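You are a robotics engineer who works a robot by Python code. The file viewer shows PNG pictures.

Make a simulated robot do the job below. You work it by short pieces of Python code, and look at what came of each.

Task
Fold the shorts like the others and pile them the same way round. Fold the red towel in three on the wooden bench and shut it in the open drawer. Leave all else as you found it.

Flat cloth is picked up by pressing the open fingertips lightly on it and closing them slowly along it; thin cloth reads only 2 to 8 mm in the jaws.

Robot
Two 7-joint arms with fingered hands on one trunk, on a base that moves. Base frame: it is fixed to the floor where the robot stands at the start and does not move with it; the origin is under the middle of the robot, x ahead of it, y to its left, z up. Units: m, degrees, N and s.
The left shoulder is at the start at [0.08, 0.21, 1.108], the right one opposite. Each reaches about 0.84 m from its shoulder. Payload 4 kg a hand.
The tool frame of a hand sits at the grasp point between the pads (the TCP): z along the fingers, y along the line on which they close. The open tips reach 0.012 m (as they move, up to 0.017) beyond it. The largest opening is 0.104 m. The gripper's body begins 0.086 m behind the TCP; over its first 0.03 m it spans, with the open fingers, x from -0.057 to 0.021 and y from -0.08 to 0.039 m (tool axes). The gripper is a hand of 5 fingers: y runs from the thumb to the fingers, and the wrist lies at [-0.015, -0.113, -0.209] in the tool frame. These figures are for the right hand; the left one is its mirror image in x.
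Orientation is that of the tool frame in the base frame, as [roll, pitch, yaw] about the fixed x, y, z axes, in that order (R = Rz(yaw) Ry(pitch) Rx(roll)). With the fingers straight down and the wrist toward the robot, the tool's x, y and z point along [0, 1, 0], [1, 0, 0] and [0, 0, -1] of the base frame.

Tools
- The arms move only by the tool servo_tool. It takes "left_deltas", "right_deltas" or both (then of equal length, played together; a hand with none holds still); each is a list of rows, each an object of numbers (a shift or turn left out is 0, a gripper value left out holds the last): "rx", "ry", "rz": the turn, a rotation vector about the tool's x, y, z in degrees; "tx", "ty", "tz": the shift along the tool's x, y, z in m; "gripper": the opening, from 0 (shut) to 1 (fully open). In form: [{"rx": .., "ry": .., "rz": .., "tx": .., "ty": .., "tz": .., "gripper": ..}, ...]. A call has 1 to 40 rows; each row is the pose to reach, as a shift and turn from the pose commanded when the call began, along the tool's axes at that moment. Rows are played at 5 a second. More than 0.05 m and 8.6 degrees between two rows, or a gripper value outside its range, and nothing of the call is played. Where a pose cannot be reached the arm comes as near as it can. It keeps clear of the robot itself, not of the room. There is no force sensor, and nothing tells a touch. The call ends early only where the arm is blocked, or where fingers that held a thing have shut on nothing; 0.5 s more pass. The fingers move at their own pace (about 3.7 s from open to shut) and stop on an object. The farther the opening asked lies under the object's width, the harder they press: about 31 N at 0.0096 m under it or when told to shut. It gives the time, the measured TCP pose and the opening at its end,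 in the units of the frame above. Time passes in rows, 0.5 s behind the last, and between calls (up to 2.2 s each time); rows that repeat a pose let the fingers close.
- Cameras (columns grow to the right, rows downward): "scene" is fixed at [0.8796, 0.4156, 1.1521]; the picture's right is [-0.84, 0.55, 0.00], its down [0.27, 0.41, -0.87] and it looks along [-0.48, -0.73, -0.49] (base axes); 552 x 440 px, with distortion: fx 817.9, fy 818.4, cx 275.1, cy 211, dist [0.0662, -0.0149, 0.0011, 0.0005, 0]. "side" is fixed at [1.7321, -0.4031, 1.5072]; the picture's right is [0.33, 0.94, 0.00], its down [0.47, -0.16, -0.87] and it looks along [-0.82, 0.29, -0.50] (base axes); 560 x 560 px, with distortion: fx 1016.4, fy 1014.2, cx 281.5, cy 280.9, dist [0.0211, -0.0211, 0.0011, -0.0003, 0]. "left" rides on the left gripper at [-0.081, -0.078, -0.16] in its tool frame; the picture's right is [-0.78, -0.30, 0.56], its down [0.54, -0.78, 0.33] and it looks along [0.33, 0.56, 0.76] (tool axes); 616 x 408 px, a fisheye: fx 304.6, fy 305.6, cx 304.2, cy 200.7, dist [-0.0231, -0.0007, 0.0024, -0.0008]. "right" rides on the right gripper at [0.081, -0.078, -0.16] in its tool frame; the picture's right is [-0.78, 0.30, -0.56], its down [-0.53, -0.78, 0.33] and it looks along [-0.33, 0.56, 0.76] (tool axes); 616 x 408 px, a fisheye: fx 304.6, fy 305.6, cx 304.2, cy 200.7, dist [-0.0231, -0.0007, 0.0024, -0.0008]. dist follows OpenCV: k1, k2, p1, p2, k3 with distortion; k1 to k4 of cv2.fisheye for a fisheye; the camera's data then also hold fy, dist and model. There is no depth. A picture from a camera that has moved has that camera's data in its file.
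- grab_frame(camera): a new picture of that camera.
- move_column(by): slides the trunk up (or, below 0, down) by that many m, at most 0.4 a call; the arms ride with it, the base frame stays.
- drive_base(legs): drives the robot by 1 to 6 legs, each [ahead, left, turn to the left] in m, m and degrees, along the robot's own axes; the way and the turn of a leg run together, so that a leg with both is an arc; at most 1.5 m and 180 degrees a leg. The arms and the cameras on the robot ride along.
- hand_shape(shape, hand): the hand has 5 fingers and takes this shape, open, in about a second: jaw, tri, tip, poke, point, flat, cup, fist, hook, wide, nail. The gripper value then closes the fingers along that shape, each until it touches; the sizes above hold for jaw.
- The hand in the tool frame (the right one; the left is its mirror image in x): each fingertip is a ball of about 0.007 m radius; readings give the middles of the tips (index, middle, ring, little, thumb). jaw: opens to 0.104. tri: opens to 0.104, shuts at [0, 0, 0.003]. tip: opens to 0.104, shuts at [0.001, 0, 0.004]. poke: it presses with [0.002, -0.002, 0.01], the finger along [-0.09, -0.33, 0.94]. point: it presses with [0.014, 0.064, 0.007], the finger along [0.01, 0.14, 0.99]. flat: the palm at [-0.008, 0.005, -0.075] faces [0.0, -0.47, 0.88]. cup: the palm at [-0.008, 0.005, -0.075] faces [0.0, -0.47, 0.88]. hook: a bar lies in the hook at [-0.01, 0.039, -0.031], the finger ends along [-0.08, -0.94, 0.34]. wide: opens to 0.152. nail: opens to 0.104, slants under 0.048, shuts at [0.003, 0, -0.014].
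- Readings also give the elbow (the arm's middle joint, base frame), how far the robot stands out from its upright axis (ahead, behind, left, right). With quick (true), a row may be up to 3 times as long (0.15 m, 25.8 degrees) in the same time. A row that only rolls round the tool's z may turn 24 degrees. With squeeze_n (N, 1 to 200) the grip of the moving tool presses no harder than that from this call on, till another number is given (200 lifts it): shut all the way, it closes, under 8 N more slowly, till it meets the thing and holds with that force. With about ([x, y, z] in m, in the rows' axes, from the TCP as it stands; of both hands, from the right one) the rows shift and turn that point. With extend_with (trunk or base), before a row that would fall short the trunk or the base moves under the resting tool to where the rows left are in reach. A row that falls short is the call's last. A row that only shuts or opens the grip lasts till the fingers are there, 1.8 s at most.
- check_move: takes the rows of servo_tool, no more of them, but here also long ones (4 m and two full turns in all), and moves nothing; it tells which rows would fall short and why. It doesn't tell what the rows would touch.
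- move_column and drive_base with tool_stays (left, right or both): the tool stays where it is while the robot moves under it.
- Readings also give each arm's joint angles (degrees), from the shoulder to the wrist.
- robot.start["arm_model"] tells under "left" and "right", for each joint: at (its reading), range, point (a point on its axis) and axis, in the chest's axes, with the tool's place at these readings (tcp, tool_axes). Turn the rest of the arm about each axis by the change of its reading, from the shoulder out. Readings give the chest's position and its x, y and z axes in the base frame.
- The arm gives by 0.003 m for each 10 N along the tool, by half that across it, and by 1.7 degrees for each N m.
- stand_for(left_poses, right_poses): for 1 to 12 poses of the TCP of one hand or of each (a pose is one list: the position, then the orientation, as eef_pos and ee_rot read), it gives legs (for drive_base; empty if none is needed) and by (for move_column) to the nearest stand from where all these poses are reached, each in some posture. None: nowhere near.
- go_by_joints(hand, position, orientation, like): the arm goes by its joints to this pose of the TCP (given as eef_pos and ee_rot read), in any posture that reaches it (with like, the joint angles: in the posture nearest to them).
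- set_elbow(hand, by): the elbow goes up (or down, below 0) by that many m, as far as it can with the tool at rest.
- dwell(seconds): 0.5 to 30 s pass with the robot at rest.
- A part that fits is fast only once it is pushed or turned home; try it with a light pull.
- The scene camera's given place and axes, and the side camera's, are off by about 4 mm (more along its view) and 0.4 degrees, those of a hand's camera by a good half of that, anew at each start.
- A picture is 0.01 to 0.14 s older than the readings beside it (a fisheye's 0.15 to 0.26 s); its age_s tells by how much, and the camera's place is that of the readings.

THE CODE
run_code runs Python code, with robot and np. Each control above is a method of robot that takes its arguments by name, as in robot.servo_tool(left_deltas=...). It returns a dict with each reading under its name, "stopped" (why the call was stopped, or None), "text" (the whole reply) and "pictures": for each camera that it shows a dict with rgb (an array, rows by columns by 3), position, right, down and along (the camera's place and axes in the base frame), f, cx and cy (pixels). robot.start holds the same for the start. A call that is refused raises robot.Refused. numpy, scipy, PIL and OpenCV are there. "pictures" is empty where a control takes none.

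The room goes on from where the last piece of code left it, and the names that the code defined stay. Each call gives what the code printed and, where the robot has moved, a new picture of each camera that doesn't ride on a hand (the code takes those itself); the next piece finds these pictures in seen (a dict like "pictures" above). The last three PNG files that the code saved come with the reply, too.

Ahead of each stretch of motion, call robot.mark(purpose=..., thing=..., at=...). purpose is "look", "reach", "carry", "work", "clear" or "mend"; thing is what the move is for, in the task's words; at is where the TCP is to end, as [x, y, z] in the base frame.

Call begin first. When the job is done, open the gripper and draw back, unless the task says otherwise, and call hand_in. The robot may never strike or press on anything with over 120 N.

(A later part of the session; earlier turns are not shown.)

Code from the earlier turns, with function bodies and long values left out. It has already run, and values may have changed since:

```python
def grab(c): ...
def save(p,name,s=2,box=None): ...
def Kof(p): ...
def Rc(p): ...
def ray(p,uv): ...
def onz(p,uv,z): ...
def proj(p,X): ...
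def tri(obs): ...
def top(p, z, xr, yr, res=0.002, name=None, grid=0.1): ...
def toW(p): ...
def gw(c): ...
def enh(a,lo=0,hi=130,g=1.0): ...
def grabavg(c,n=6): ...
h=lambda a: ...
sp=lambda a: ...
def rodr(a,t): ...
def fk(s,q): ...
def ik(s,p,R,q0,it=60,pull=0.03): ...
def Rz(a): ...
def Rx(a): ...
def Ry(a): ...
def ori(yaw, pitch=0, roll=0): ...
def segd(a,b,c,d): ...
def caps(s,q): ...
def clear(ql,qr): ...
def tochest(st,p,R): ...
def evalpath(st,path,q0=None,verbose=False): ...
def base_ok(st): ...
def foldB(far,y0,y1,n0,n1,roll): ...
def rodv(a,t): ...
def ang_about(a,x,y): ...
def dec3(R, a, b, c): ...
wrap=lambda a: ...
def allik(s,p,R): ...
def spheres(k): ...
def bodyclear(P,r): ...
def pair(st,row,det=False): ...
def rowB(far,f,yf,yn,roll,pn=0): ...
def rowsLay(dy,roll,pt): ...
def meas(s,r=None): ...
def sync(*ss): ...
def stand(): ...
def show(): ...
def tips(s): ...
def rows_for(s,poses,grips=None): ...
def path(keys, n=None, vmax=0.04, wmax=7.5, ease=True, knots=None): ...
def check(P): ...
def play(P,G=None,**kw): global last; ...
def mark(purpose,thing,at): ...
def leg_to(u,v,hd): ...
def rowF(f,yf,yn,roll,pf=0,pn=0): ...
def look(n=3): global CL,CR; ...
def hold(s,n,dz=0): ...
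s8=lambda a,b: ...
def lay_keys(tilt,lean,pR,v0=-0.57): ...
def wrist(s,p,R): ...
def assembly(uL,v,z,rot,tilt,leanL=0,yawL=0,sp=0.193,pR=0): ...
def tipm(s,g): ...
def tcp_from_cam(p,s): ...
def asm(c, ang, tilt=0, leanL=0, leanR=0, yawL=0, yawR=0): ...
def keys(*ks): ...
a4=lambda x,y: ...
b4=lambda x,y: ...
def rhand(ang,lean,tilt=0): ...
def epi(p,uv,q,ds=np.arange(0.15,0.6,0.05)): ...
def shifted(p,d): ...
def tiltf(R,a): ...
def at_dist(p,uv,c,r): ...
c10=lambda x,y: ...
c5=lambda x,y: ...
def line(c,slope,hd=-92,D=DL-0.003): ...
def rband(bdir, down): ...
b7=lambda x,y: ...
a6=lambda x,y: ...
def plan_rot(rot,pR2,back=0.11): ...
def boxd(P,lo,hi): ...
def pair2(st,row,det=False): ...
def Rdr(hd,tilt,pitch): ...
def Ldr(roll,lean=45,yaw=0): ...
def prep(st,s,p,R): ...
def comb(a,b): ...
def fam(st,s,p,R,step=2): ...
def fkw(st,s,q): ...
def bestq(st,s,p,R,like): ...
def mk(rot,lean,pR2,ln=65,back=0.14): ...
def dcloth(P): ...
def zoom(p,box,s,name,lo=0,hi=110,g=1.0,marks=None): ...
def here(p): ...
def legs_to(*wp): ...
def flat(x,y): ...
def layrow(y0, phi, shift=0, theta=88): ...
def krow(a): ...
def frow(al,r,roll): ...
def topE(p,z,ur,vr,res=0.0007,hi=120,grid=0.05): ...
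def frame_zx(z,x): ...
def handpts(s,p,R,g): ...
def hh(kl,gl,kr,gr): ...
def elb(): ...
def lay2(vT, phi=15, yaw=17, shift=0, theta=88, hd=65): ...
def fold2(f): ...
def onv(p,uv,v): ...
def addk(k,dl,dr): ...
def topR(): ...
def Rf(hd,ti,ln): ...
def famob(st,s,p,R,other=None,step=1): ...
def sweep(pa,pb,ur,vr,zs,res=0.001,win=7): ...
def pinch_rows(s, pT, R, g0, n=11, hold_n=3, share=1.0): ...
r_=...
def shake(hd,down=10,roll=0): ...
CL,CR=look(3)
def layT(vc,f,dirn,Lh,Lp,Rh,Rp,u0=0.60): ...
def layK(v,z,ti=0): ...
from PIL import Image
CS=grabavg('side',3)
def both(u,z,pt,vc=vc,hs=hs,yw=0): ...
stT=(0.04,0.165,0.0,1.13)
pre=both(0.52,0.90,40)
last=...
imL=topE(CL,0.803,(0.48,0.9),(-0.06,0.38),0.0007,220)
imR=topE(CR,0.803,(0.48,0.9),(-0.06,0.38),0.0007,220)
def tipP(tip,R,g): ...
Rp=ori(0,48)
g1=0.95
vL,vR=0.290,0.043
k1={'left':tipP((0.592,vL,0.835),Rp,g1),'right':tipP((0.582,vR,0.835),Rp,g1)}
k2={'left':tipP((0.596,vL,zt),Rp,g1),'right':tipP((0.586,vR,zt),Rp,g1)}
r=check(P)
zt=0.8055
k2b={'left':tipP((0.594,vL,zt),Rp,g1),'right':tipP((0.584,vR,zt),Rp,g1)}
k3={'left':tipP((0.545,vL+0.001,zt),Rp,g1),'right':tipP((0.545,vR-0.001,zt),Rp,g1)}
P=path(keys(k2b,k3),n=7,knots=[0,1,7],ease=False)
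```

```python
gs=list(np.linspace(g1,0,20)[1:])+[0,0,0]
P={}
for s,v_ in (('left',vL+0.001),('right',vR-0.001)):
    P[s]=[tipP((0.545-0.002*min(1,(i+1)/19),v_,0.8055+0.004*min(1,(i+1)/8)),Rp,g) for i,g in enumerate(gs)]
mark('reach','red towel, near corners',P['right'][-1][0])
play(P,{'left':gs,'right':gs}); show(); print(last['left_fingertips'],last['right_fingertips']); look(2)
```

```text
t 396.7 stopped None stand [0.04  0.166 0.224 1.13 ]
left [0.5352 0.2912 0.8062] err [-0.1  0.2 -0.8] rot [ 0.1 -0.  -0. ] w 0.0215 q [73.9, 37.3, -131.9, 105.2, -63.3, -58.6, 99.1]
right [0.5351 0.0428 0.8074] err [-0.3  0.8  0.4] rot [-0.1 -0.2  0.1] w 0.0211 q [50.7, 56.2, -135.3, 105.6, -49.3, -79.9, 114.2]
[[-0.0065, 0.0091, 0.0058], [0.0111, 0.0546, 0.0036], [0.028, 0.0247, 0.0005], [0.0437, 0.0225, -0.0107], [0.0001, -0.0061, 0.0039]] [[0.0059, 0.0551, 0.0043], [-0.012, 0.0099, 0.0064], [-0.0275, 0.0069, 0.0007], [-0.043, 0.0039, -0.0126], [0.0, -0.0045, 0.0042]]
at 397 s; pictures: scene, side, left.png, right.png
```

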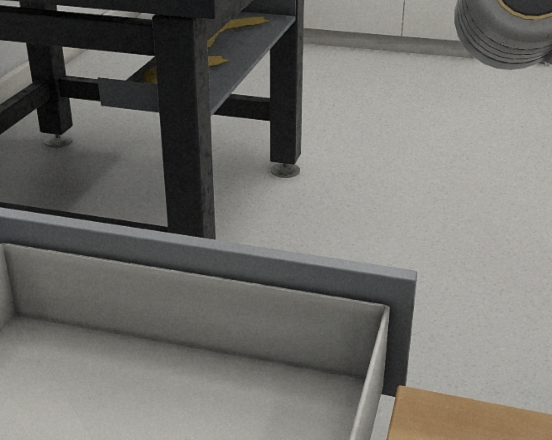

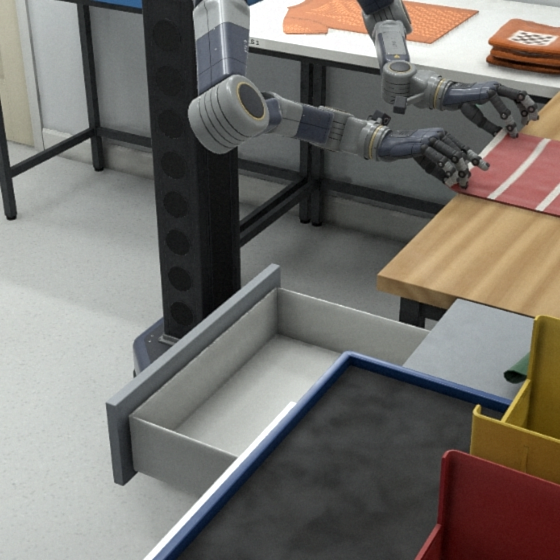

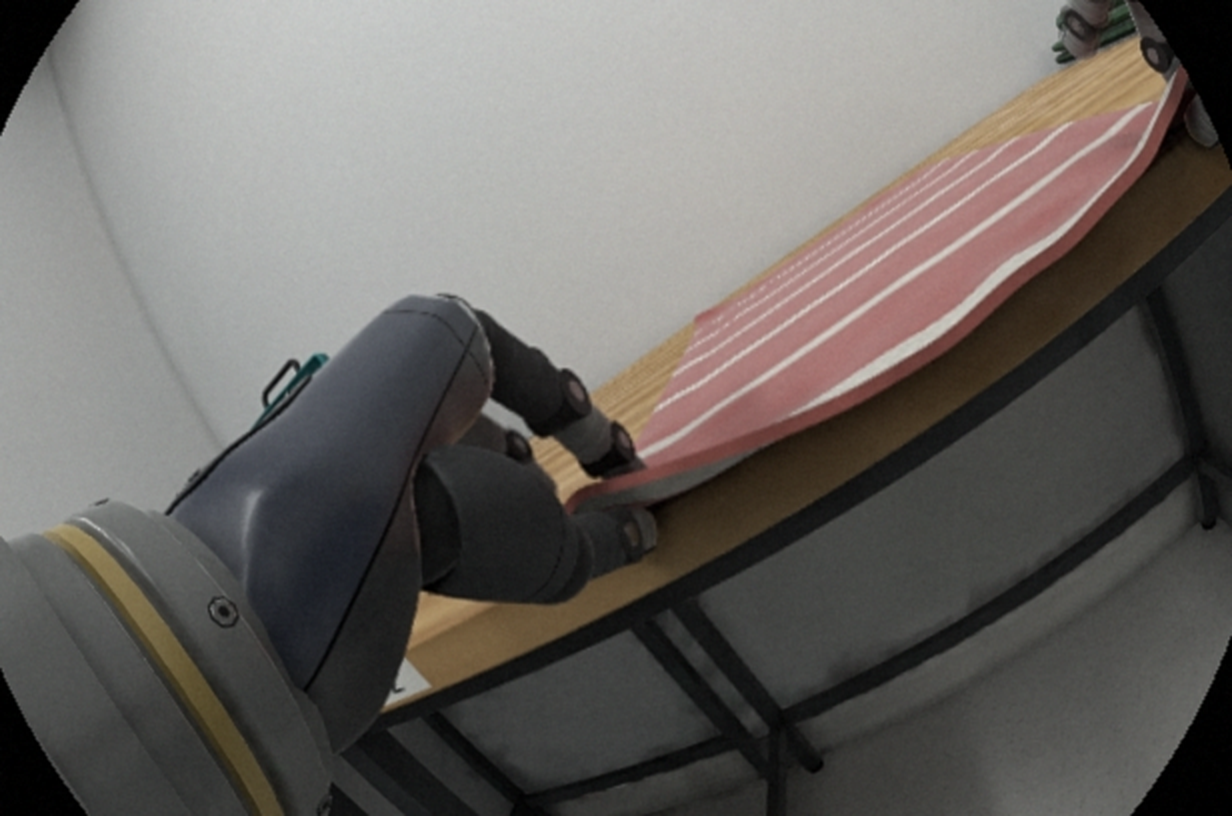

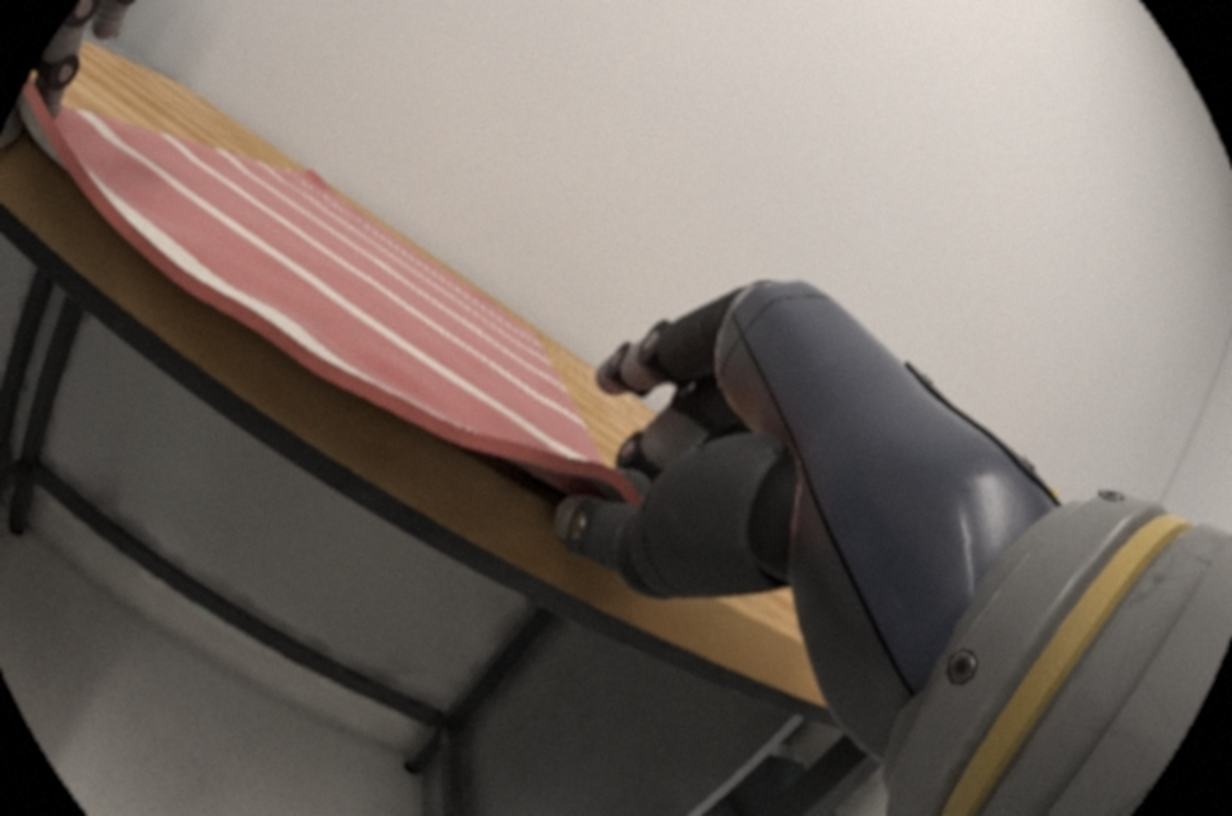

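```python
def two(u,z,pt,dv=0.0): return {'left':(np.array([u,0.291+dv,z]),ori(0,pt)),'right':(np.array([u,0.043+dv,z]),ori(0,pt))}
Pall=path(keys(two(0.475,0.815,30),two(0.401,0.818,10))); r=check(Pall)
P=path(keys(two(0.475,0.815,30)),n=7)
if 'every row' in r['text']:
    mark('work','red towel',[0.401,0.043,0.818])
    play(P,{'left':0,'right':0}); show(); print(last['left_fingertips'],last['right_fingertips']); look(2)
```

```text
every row is in reach
left fingertips at the last pose, as now bent (base frame): [[0.124, 0.484, 0.813], [0.147, 0.526, 0.822], [0.114, 0.521, 0.821], [0.104, 0.532, 0.834], [0.109, 0.479, 0.813]]
right fingertips at the last pose, as now bent (base frame): [[0.31, 0.335, 0.821], [0.29, 0.295, 0.813], [0.311, 0.292, 0.821], [0.322, 0.28, 0.834], [0.273, 0.295, 0.814]]
t 399.6 stopped None stand [0.04  0.166 0.22  1.13 ]
left [0.4755 0.2904 0.8142] err [ 0.5 -0.6 -0.8] rot [ 0. -0. -0.] w 0.0122 q [77.1, 40.1, -132.5, 122.2, -35.6, -67.1, 77.0]
right [0.476  0.0444 0.8142] err [ 1.   1.4 -0.8] rot [ 0.1 -0.1  0.2] w 0.0201 q [55.1, 59.1, -132.3, 122.3, -28.0, -80.9, 99.7]
[[-0.0084, 0.0071, 0.0049], [0.0108, 0.0444, 0.0044], [0.0272, 0.0202, 0.0005], [0.0423, 0.0247, -0.0117], [0.006, 0.0108, -0.0017]] [[0.006, 0.0343, 0.0067], [-0.0096, 0.0008, 0.0019], [-0.0263, 0.023, -0.0002], [-0.0423, 0.0272, -0.0124], [0.0063, 0.0193, -0.0086]]
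at 400 s; pictures: scene, side, left.png, right.png
```

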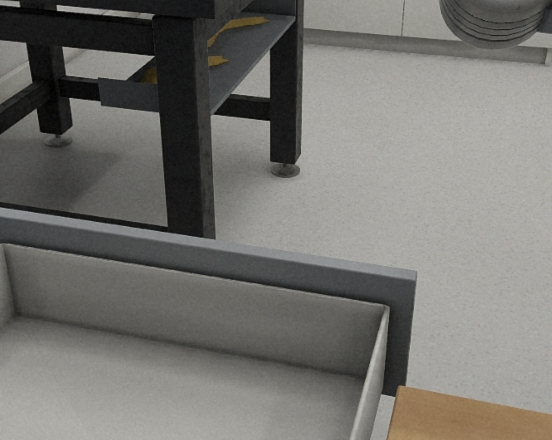

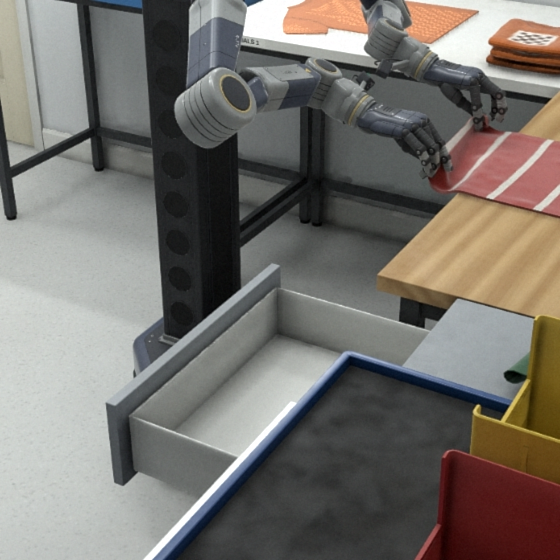

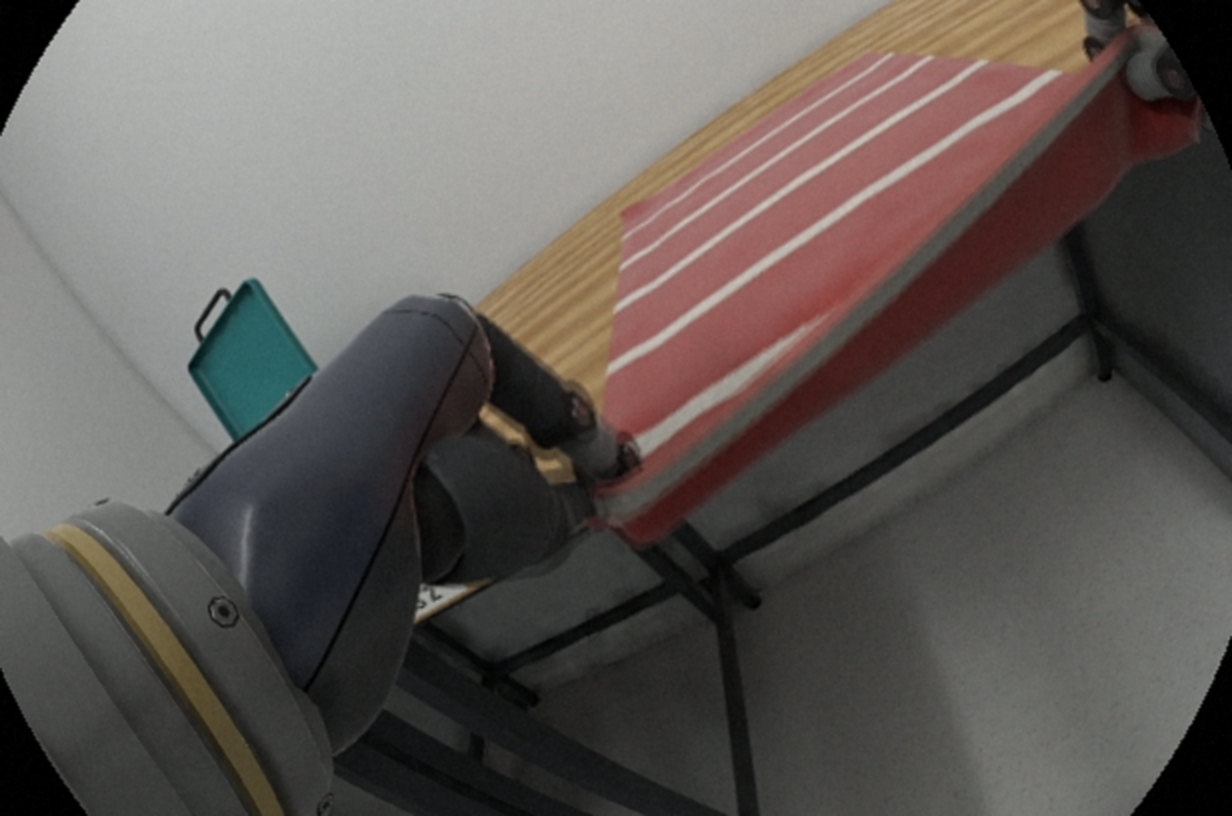

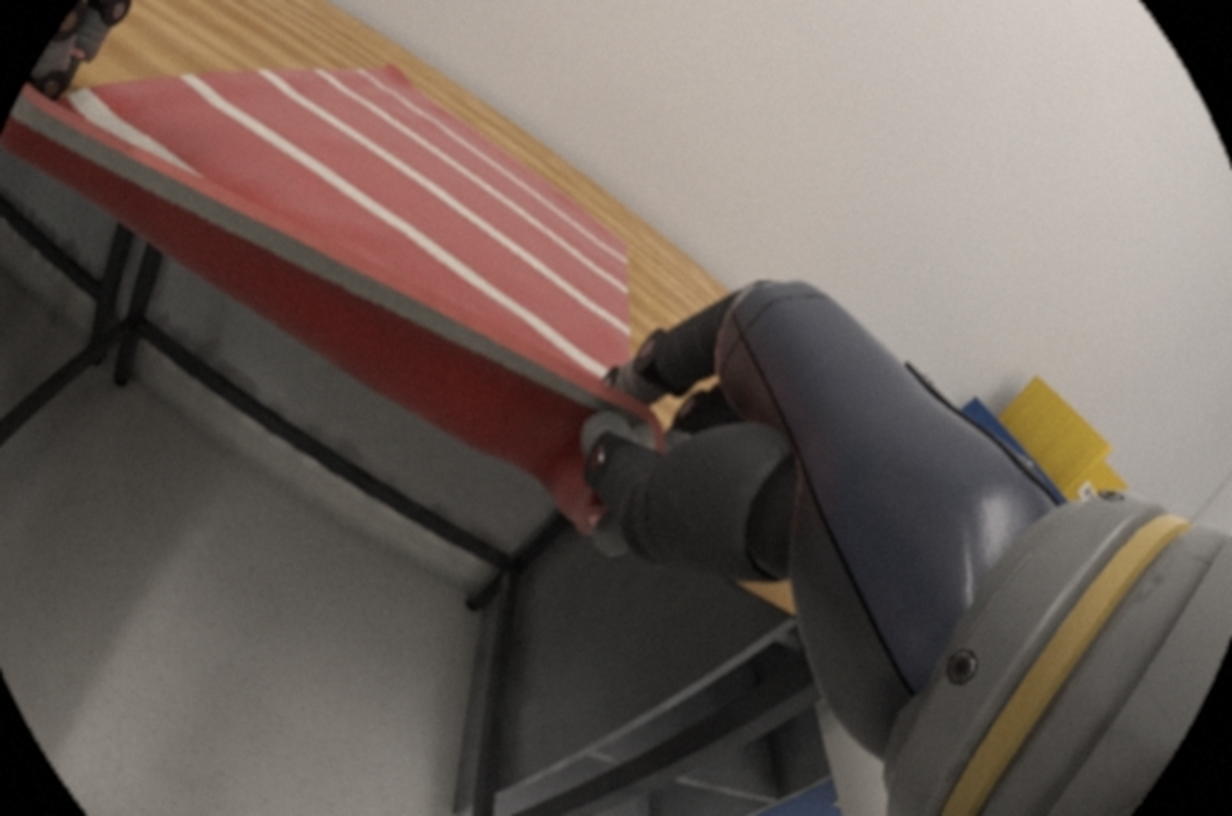

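```python
r_=robot.grab_frame(camera='left'); print(r_['t'],r_.get('left_fingertips'),r_.get('right_fingertips'),r_.get('left_width'),r_.get('right_width'))
look(4)
zoom(CL,(230,170,400,300),6,'zl.png',0,170); zoom(CR,(230,160,400,290),6,'zr.png',0,170)
CS=grabavg('side',4); zoom(CS,(400,80,560,220),7,'zs.png',0,220)
```

```text
Traceback (most recent call last):
  File "code165", line 1, in <module>
    r_=robot.grab_frame(camera='left'); print(r_['t'],r_.get('left_fingertips'),r_.get('right_fingertips'),r_.get('left_width'),r_.get('right_width'))
                                              ~~^^^^^
KeyError: 't'
at 400 s; pictures: none, as the robot has not moved
```

```python
look(4)
zoom(CL,(230,170,400,300),6,'zl.png',0,170); zoom(CR,(230,160,400,290),6,'zr.png',0,170)
CS=grabavg('side',4); _=zoom(CS,(400,80,560,220),7,'zs.png',0,220)
```

```text
at 400 s; pictures: zl.png, zr.png, zs.png
```

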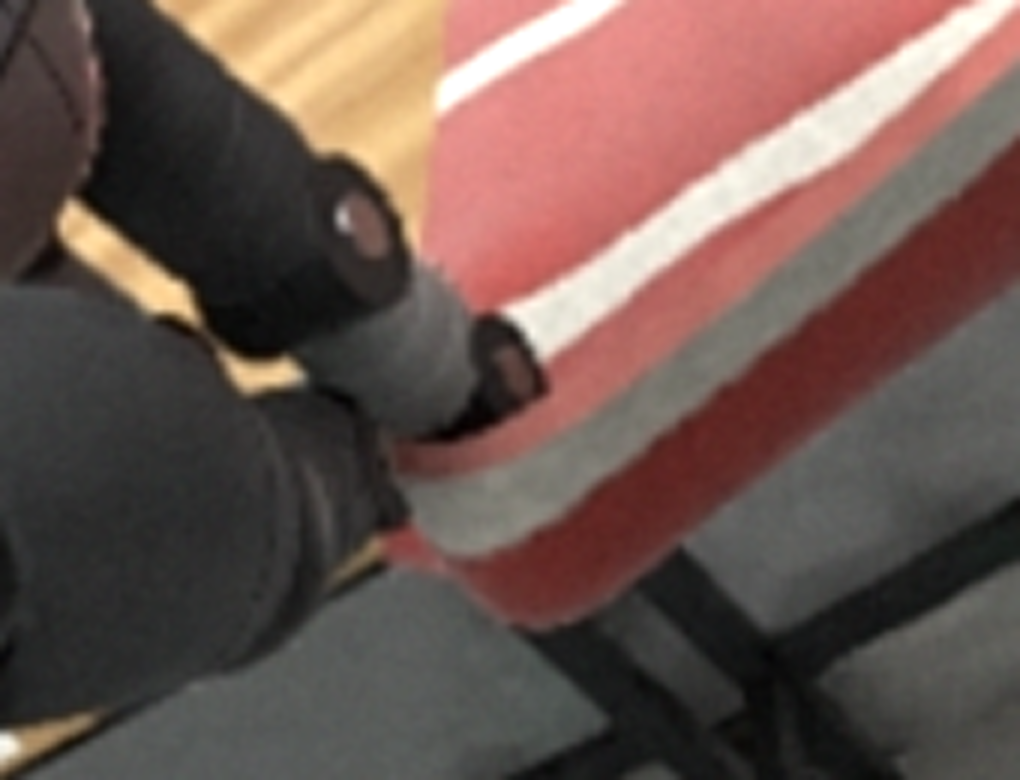

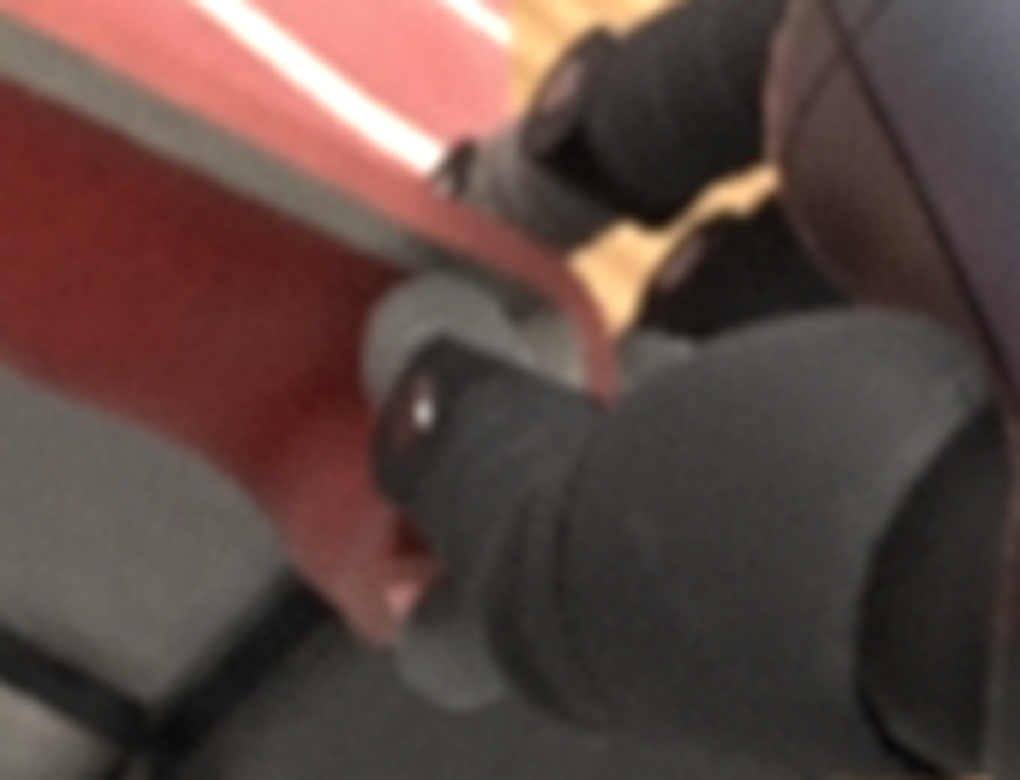

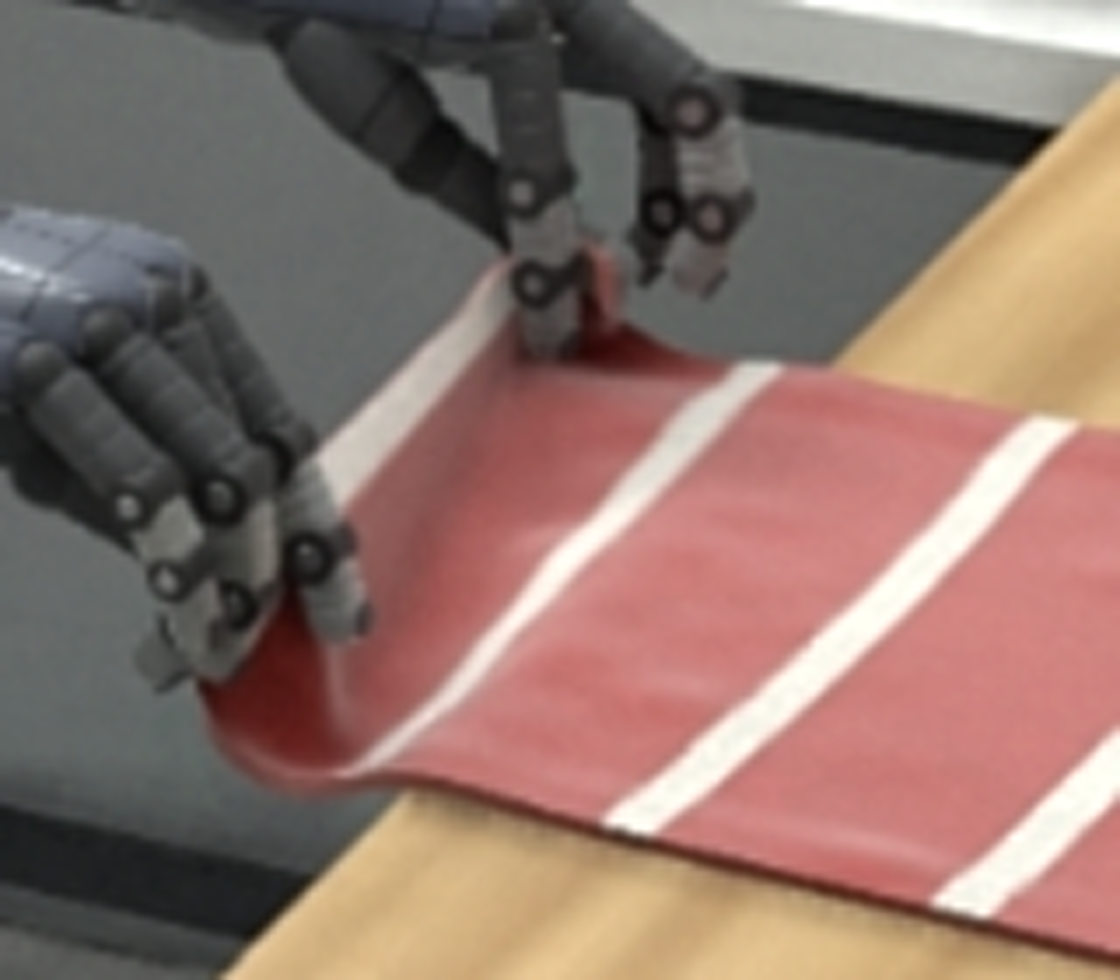

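```python
def tops(z=0.803,ur=(0.48,1.0),vr=(-0.06,0.38),res=0.0007,name='top.png'):
    Image.fromarray(np.hstack([topE(CL,z,ur,vr,res,220),topE(CR,z,ur,vr,res,220)])).save(name)
tops(0.8035)
```

```text
at 400 s; pictures: top.png
```

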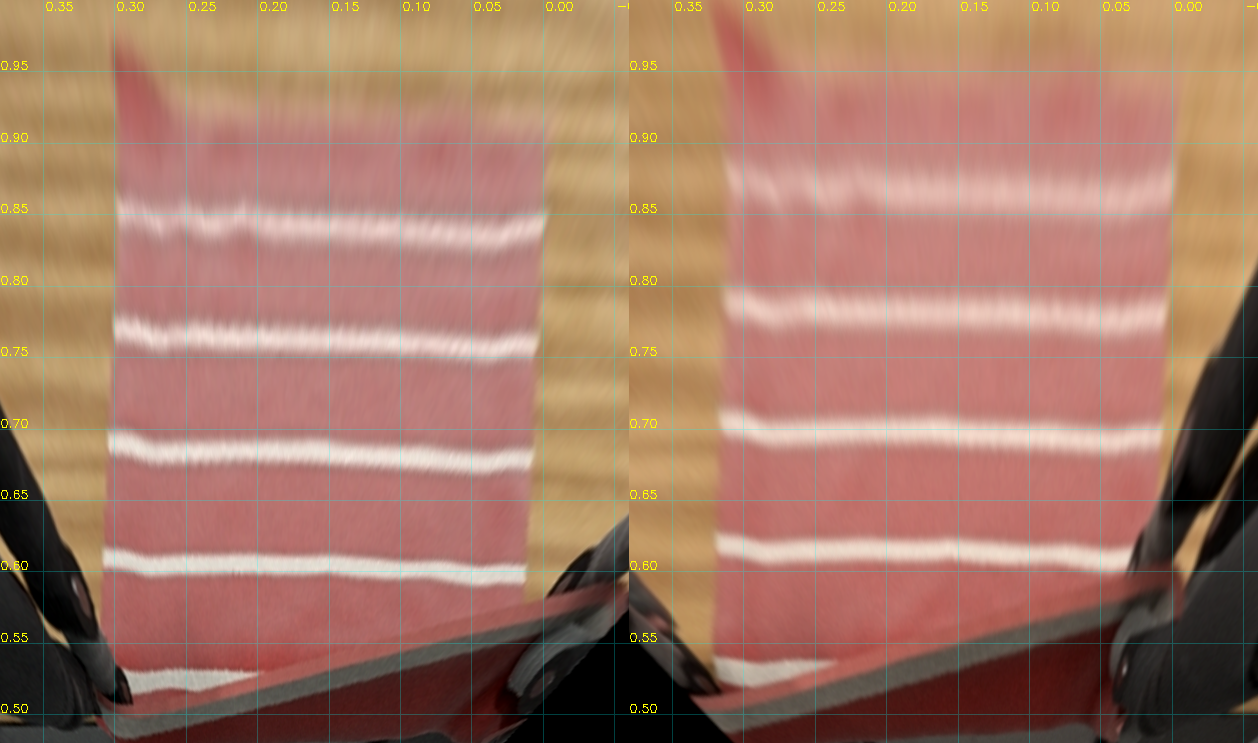

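```python
k={'left':(np.array([0.400,0.290,0.818]),ori(0,10)),'right':(np.array([0.406,0.044,0.818]),ori(0,10))}
P=path(keys(k),n=7)
mark('work','red towel',k['right'][0])
play(P,{'left':0,'right':0}); show(); print(last['left_fingertips'],last['right_fingertips']); look(3); tops(0.8035,(0.45,0.95))
```

```text
t 402.1 stopped None stand [0.04  0.167 0.22  1.13 ]
left [0.4    0.2898 0.8176] err [-0.  -0.2 -0.4] rot [-0.2 -0.2  0.1] w 0.0106 q [76.0, 37.9, -126.7, 134.4, -11.6, -85.5, 62.2]
right [0.4068 0.0448 0.8177] err [ 0.8  0.8 -0.3] rot [-0.1  0.1 -0. ] w 0.0188 q [54.8, 60.4, -122.6, 133.6, 0.2, -88.6, 88.4]
[[-0.0071, 0.0042, 0.0051], [0.0109, 0.0283, 0.0043], [0.0267, 0.0072, 0.0002], [0.0428, 0.0092, -0.0119], [0.0026, -0.0048, 0.0007]] [[0.006, 0.0343, 0.0067], [-0.011, -0.0024, 0.0012], [-0.0273, 0.0239, -0.0008], [-0.0423, 0.0272, -0.0124], [0.0066, 0.0209, -0.008]]
at 403 s; pictures: scene, side, left.png, right.png, top.png
```

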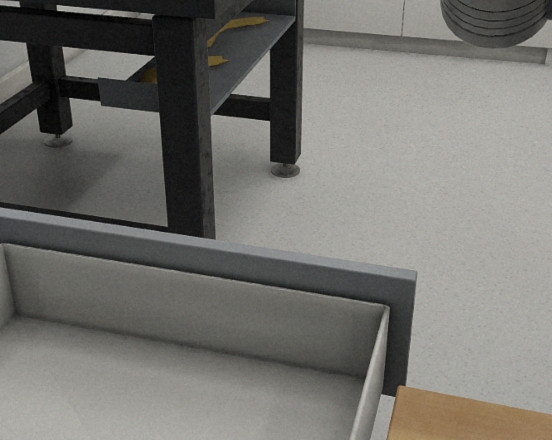

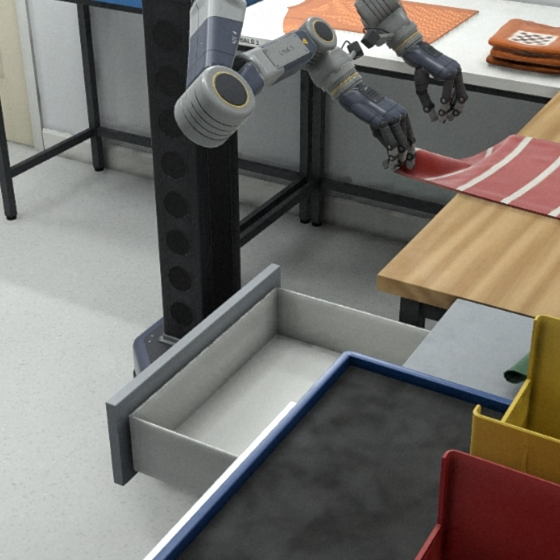

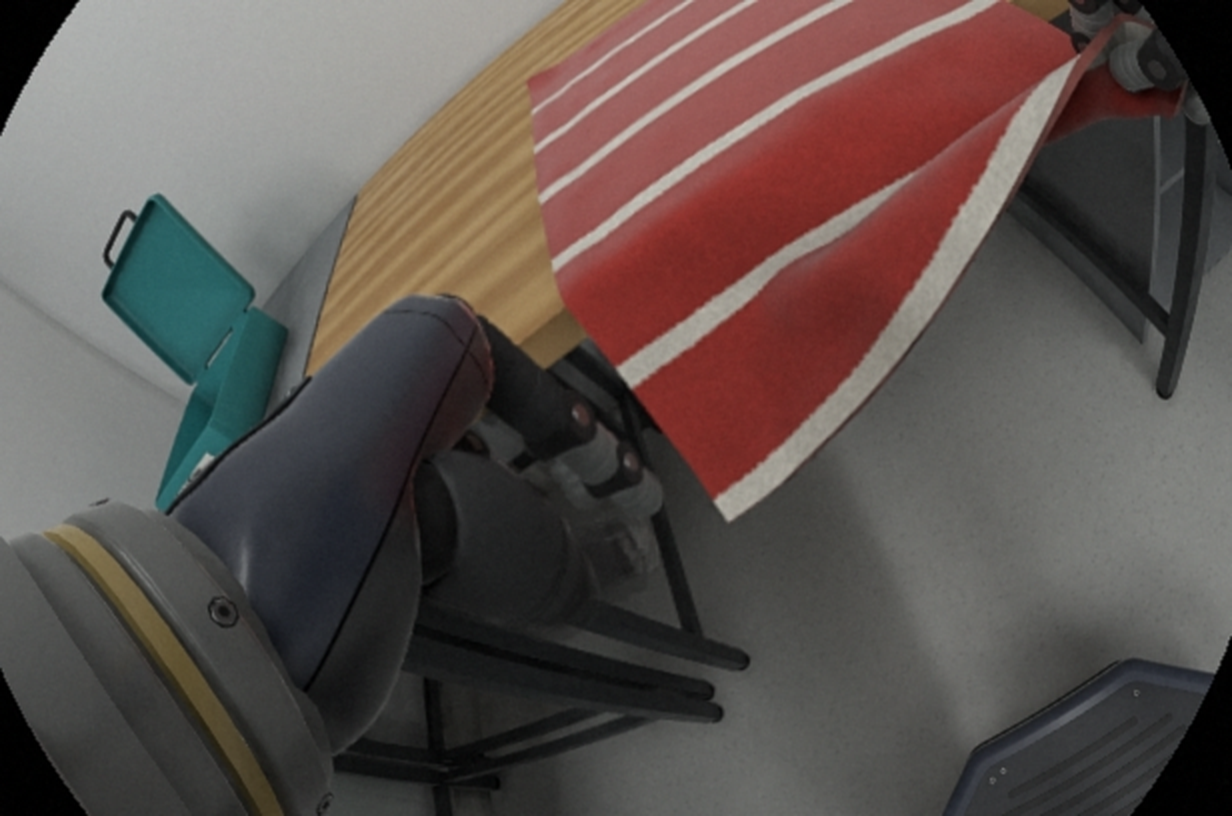

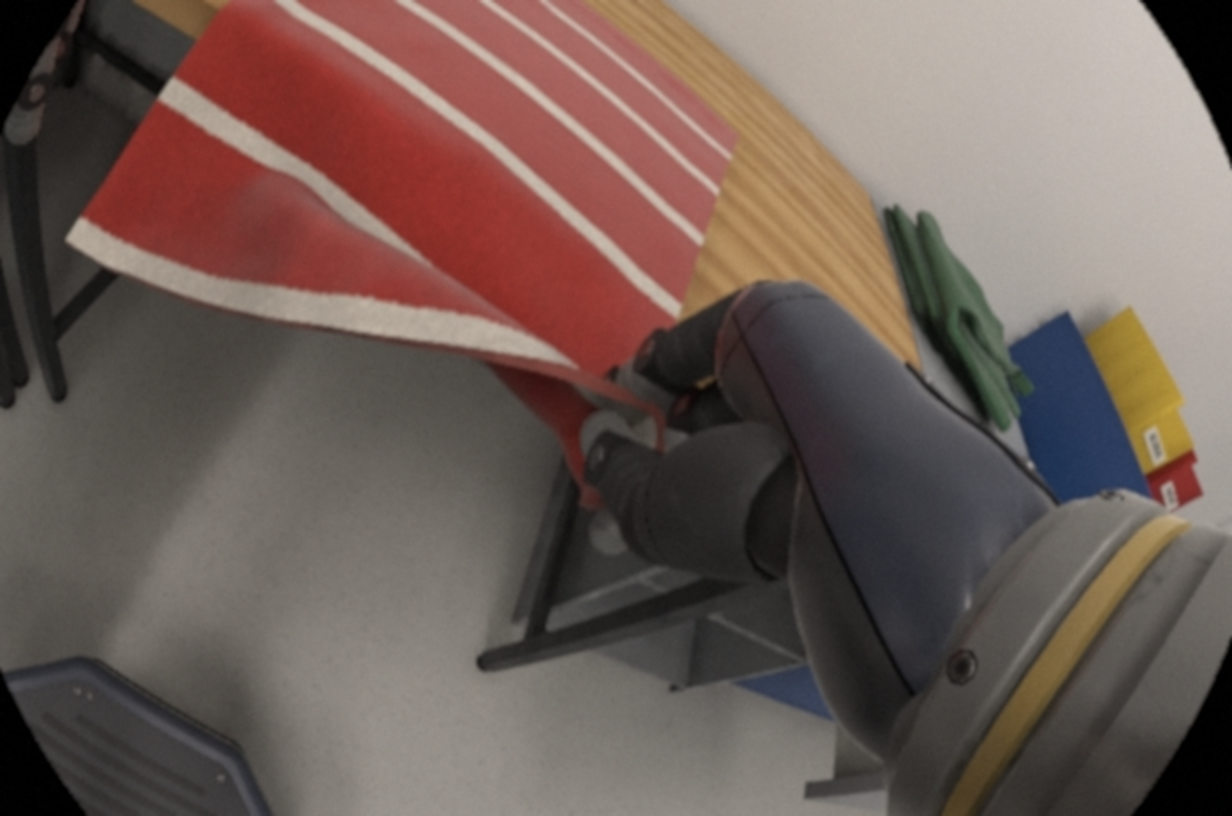

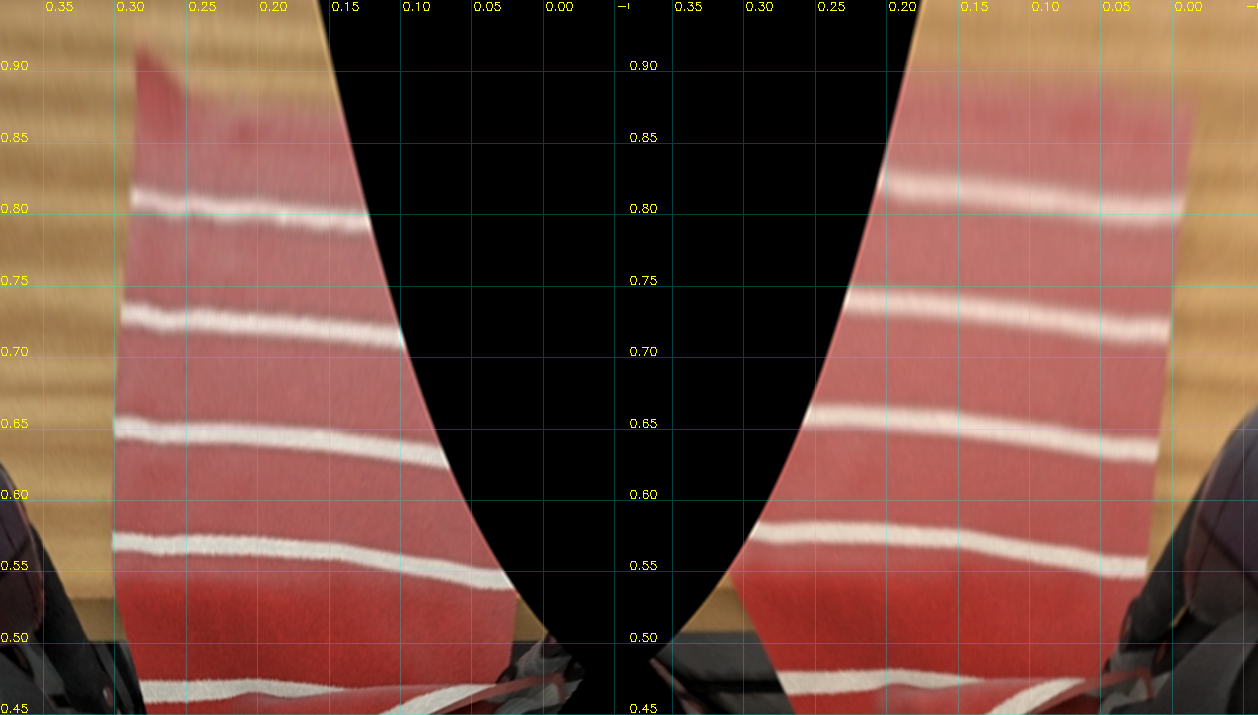

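```python
look(4); CS=grabavg('side',4); _=zoom(CS,(380,70,560,230),6,'zs.png',0,220)
```

```text
at 403 s; pictures: left.png, right.png, zs.png
```

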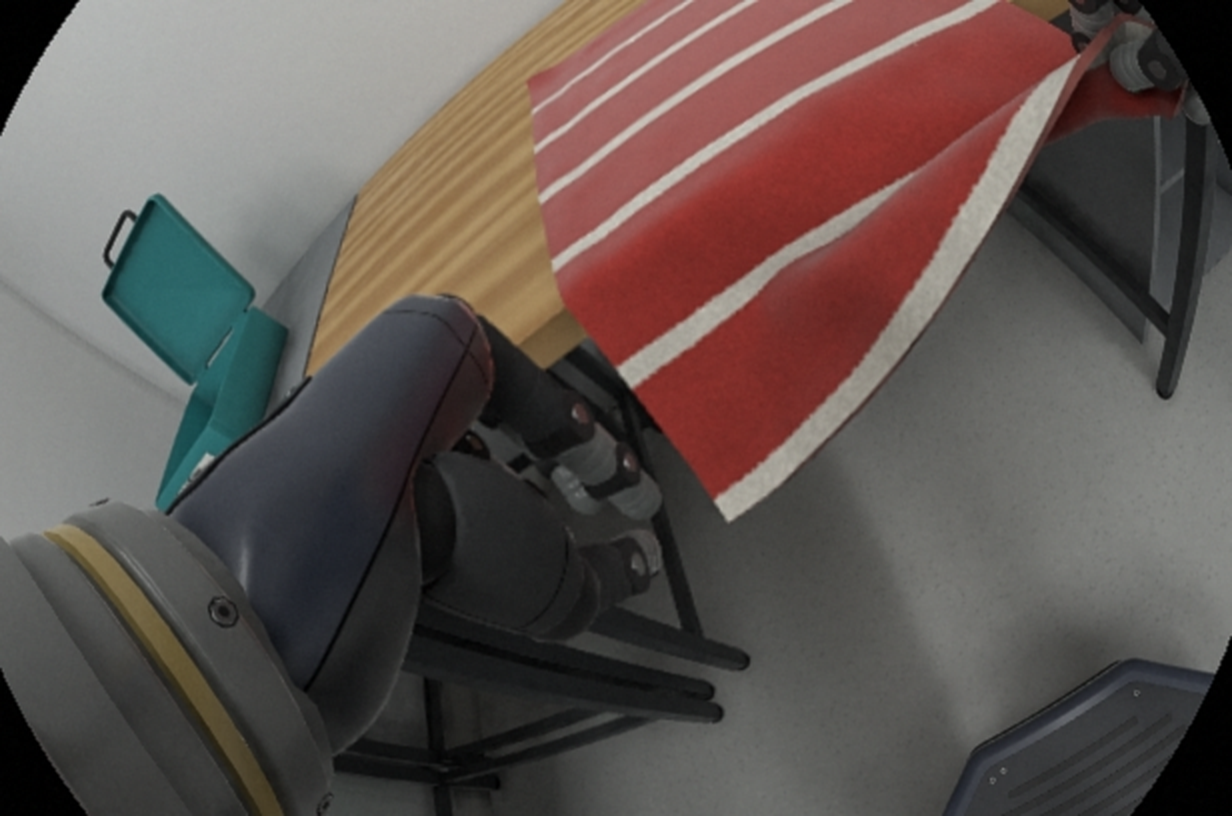

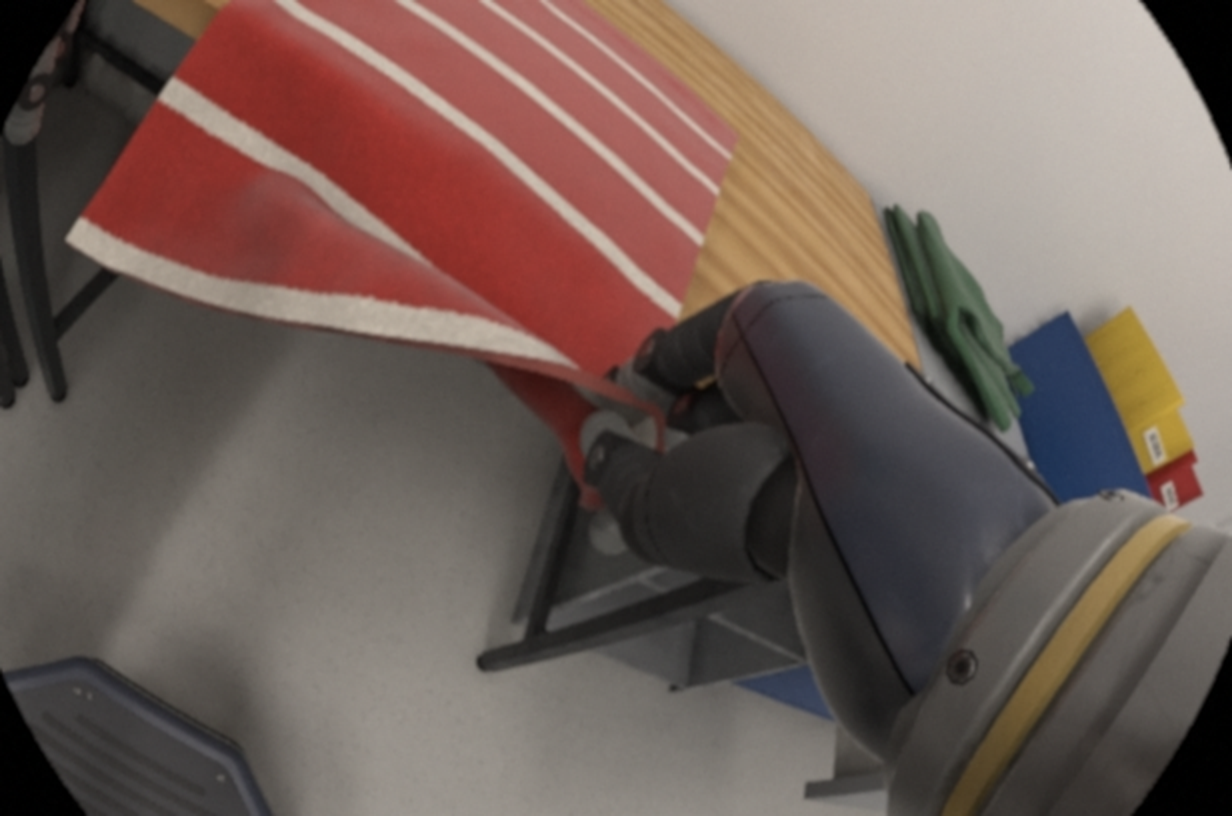

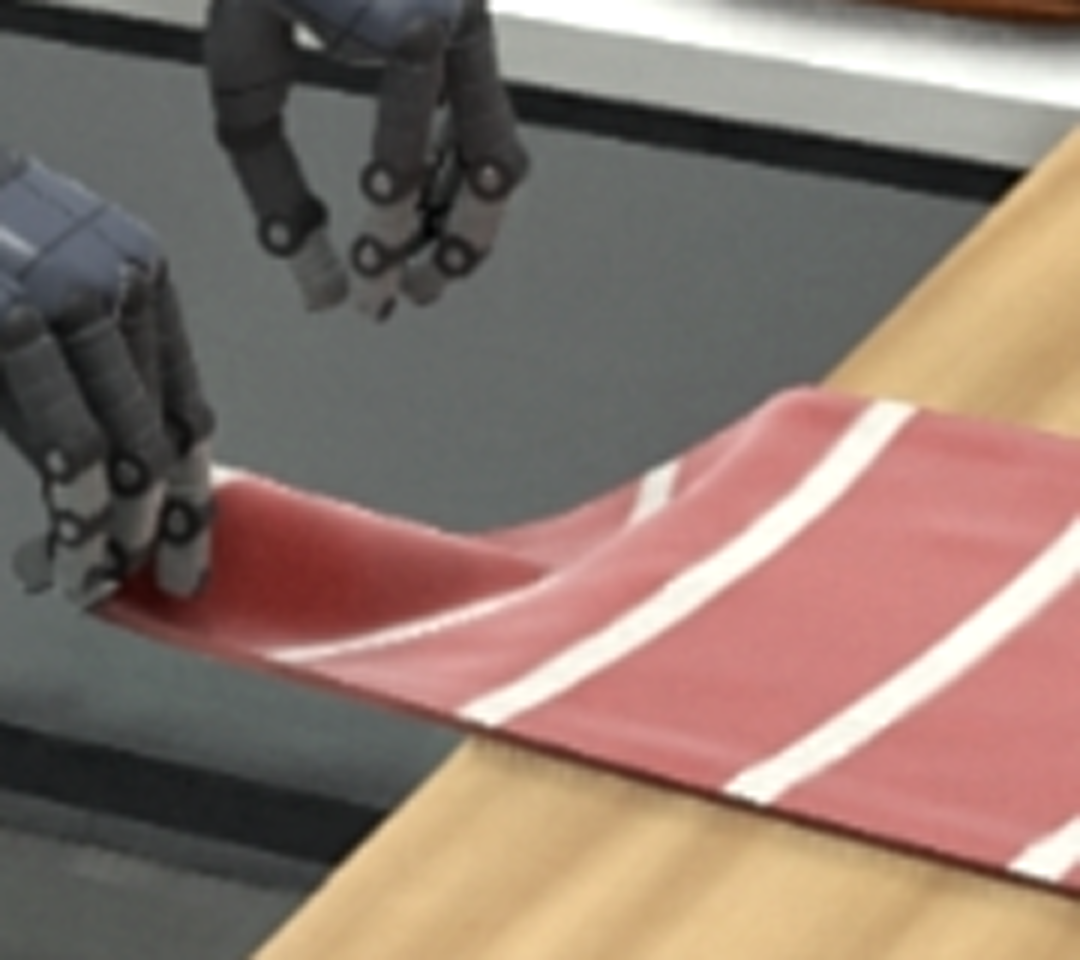

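```python
cz=lambda x,y:((x+0.5)/6-0.5+380,(y+0.5)/6-0.5+70)
print('corner',tri([(CL,h((729,521))),(CR,h((67,240)))]))
print('stripe1 in',tri([(CL,h((714,500))),(CR,h((80,218)))]))
print('stripe2 a',tri([(CL,h((632,388))),(CR,h((159,97)))]))
print('stripe2 b',tri([(CL,h((617,368))),(CR,h((173,77)))]))
print('stripe2 side',tri([(CL,h((625,378))),(CR,h((166,87))),(CS,cz(665,468))]))
# end edge: points along it in the left picture, matched on the right picture's edge
eL=np.array([(729,521),(790,474),(850,418),(910,348),(960,280),(1010,195)],float)
eR=np.array([(67,240),(120,272),(180,295),(240,314),(300,326),(360,333),(420,342),(480,352),(540,362)],float)
tt=np.linspace(0,len(eR)-1,200); eRi=np.c_[np.interp(tt,range(len(eR)),eR[:,0]),np.interp(tt,range(len(eR)),eR[:,1])]
for e in eL:
    rs=[tri([(CL,h(e)),(CR,h(f))]) for f in eRi]
    good=[(x[1][0],i) for i,x in enumerate(rs) if 0.55<x[0][2]<0.9]
    i=min(good)[1]; print(e,eRi[i].round(),rs[i])
```

```text
corner (array([0.4206, 0.2801, 0.7459]), [0.0015, 0.0015])
stripe1 in (array([0.4308, 0.2818, 0.75  ]), [0.0014, 0.0014])
stripe2 a (array([0.4865, 0.2902, 0.7794]), [0.0023, 0.0023])
stripe2 b (array([0.4957, 0.2913, 0.7861]), [0.0021, 0.0021])
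stripe2 side (array([0.4971, 0.2947, 0.7789]), [0.0041, 0.001, 0.0032])
[729. 521.] [ 67. 240.] (array([0.4206, 0.2801, 0.7459]), [0.0015, 0.0015])
[790. 474.] [ 67. 240.] (array([0.3881, 0.2373, 0.8064]), [0.0008, 0.0008])
[850. 418.] [123. 273.] (array([0.3932, 0.2134, 0.8052]), [0.0, 0.0])
[910. 348.] [202. 302.] (array([0.4029, 0.1859, 0.8042]), [0.0, 0.0])
[960. 280.] [275. 321.] (array([0.4069, 0.1611, 0.8127]), [0.0, 0.0])
[1010.  195.] [362. 333.] (array([0.4076, 0.1357, 0.8303]), [0.0, 0.0])
at 403 s; pictures: none, as the robot has not moved
```

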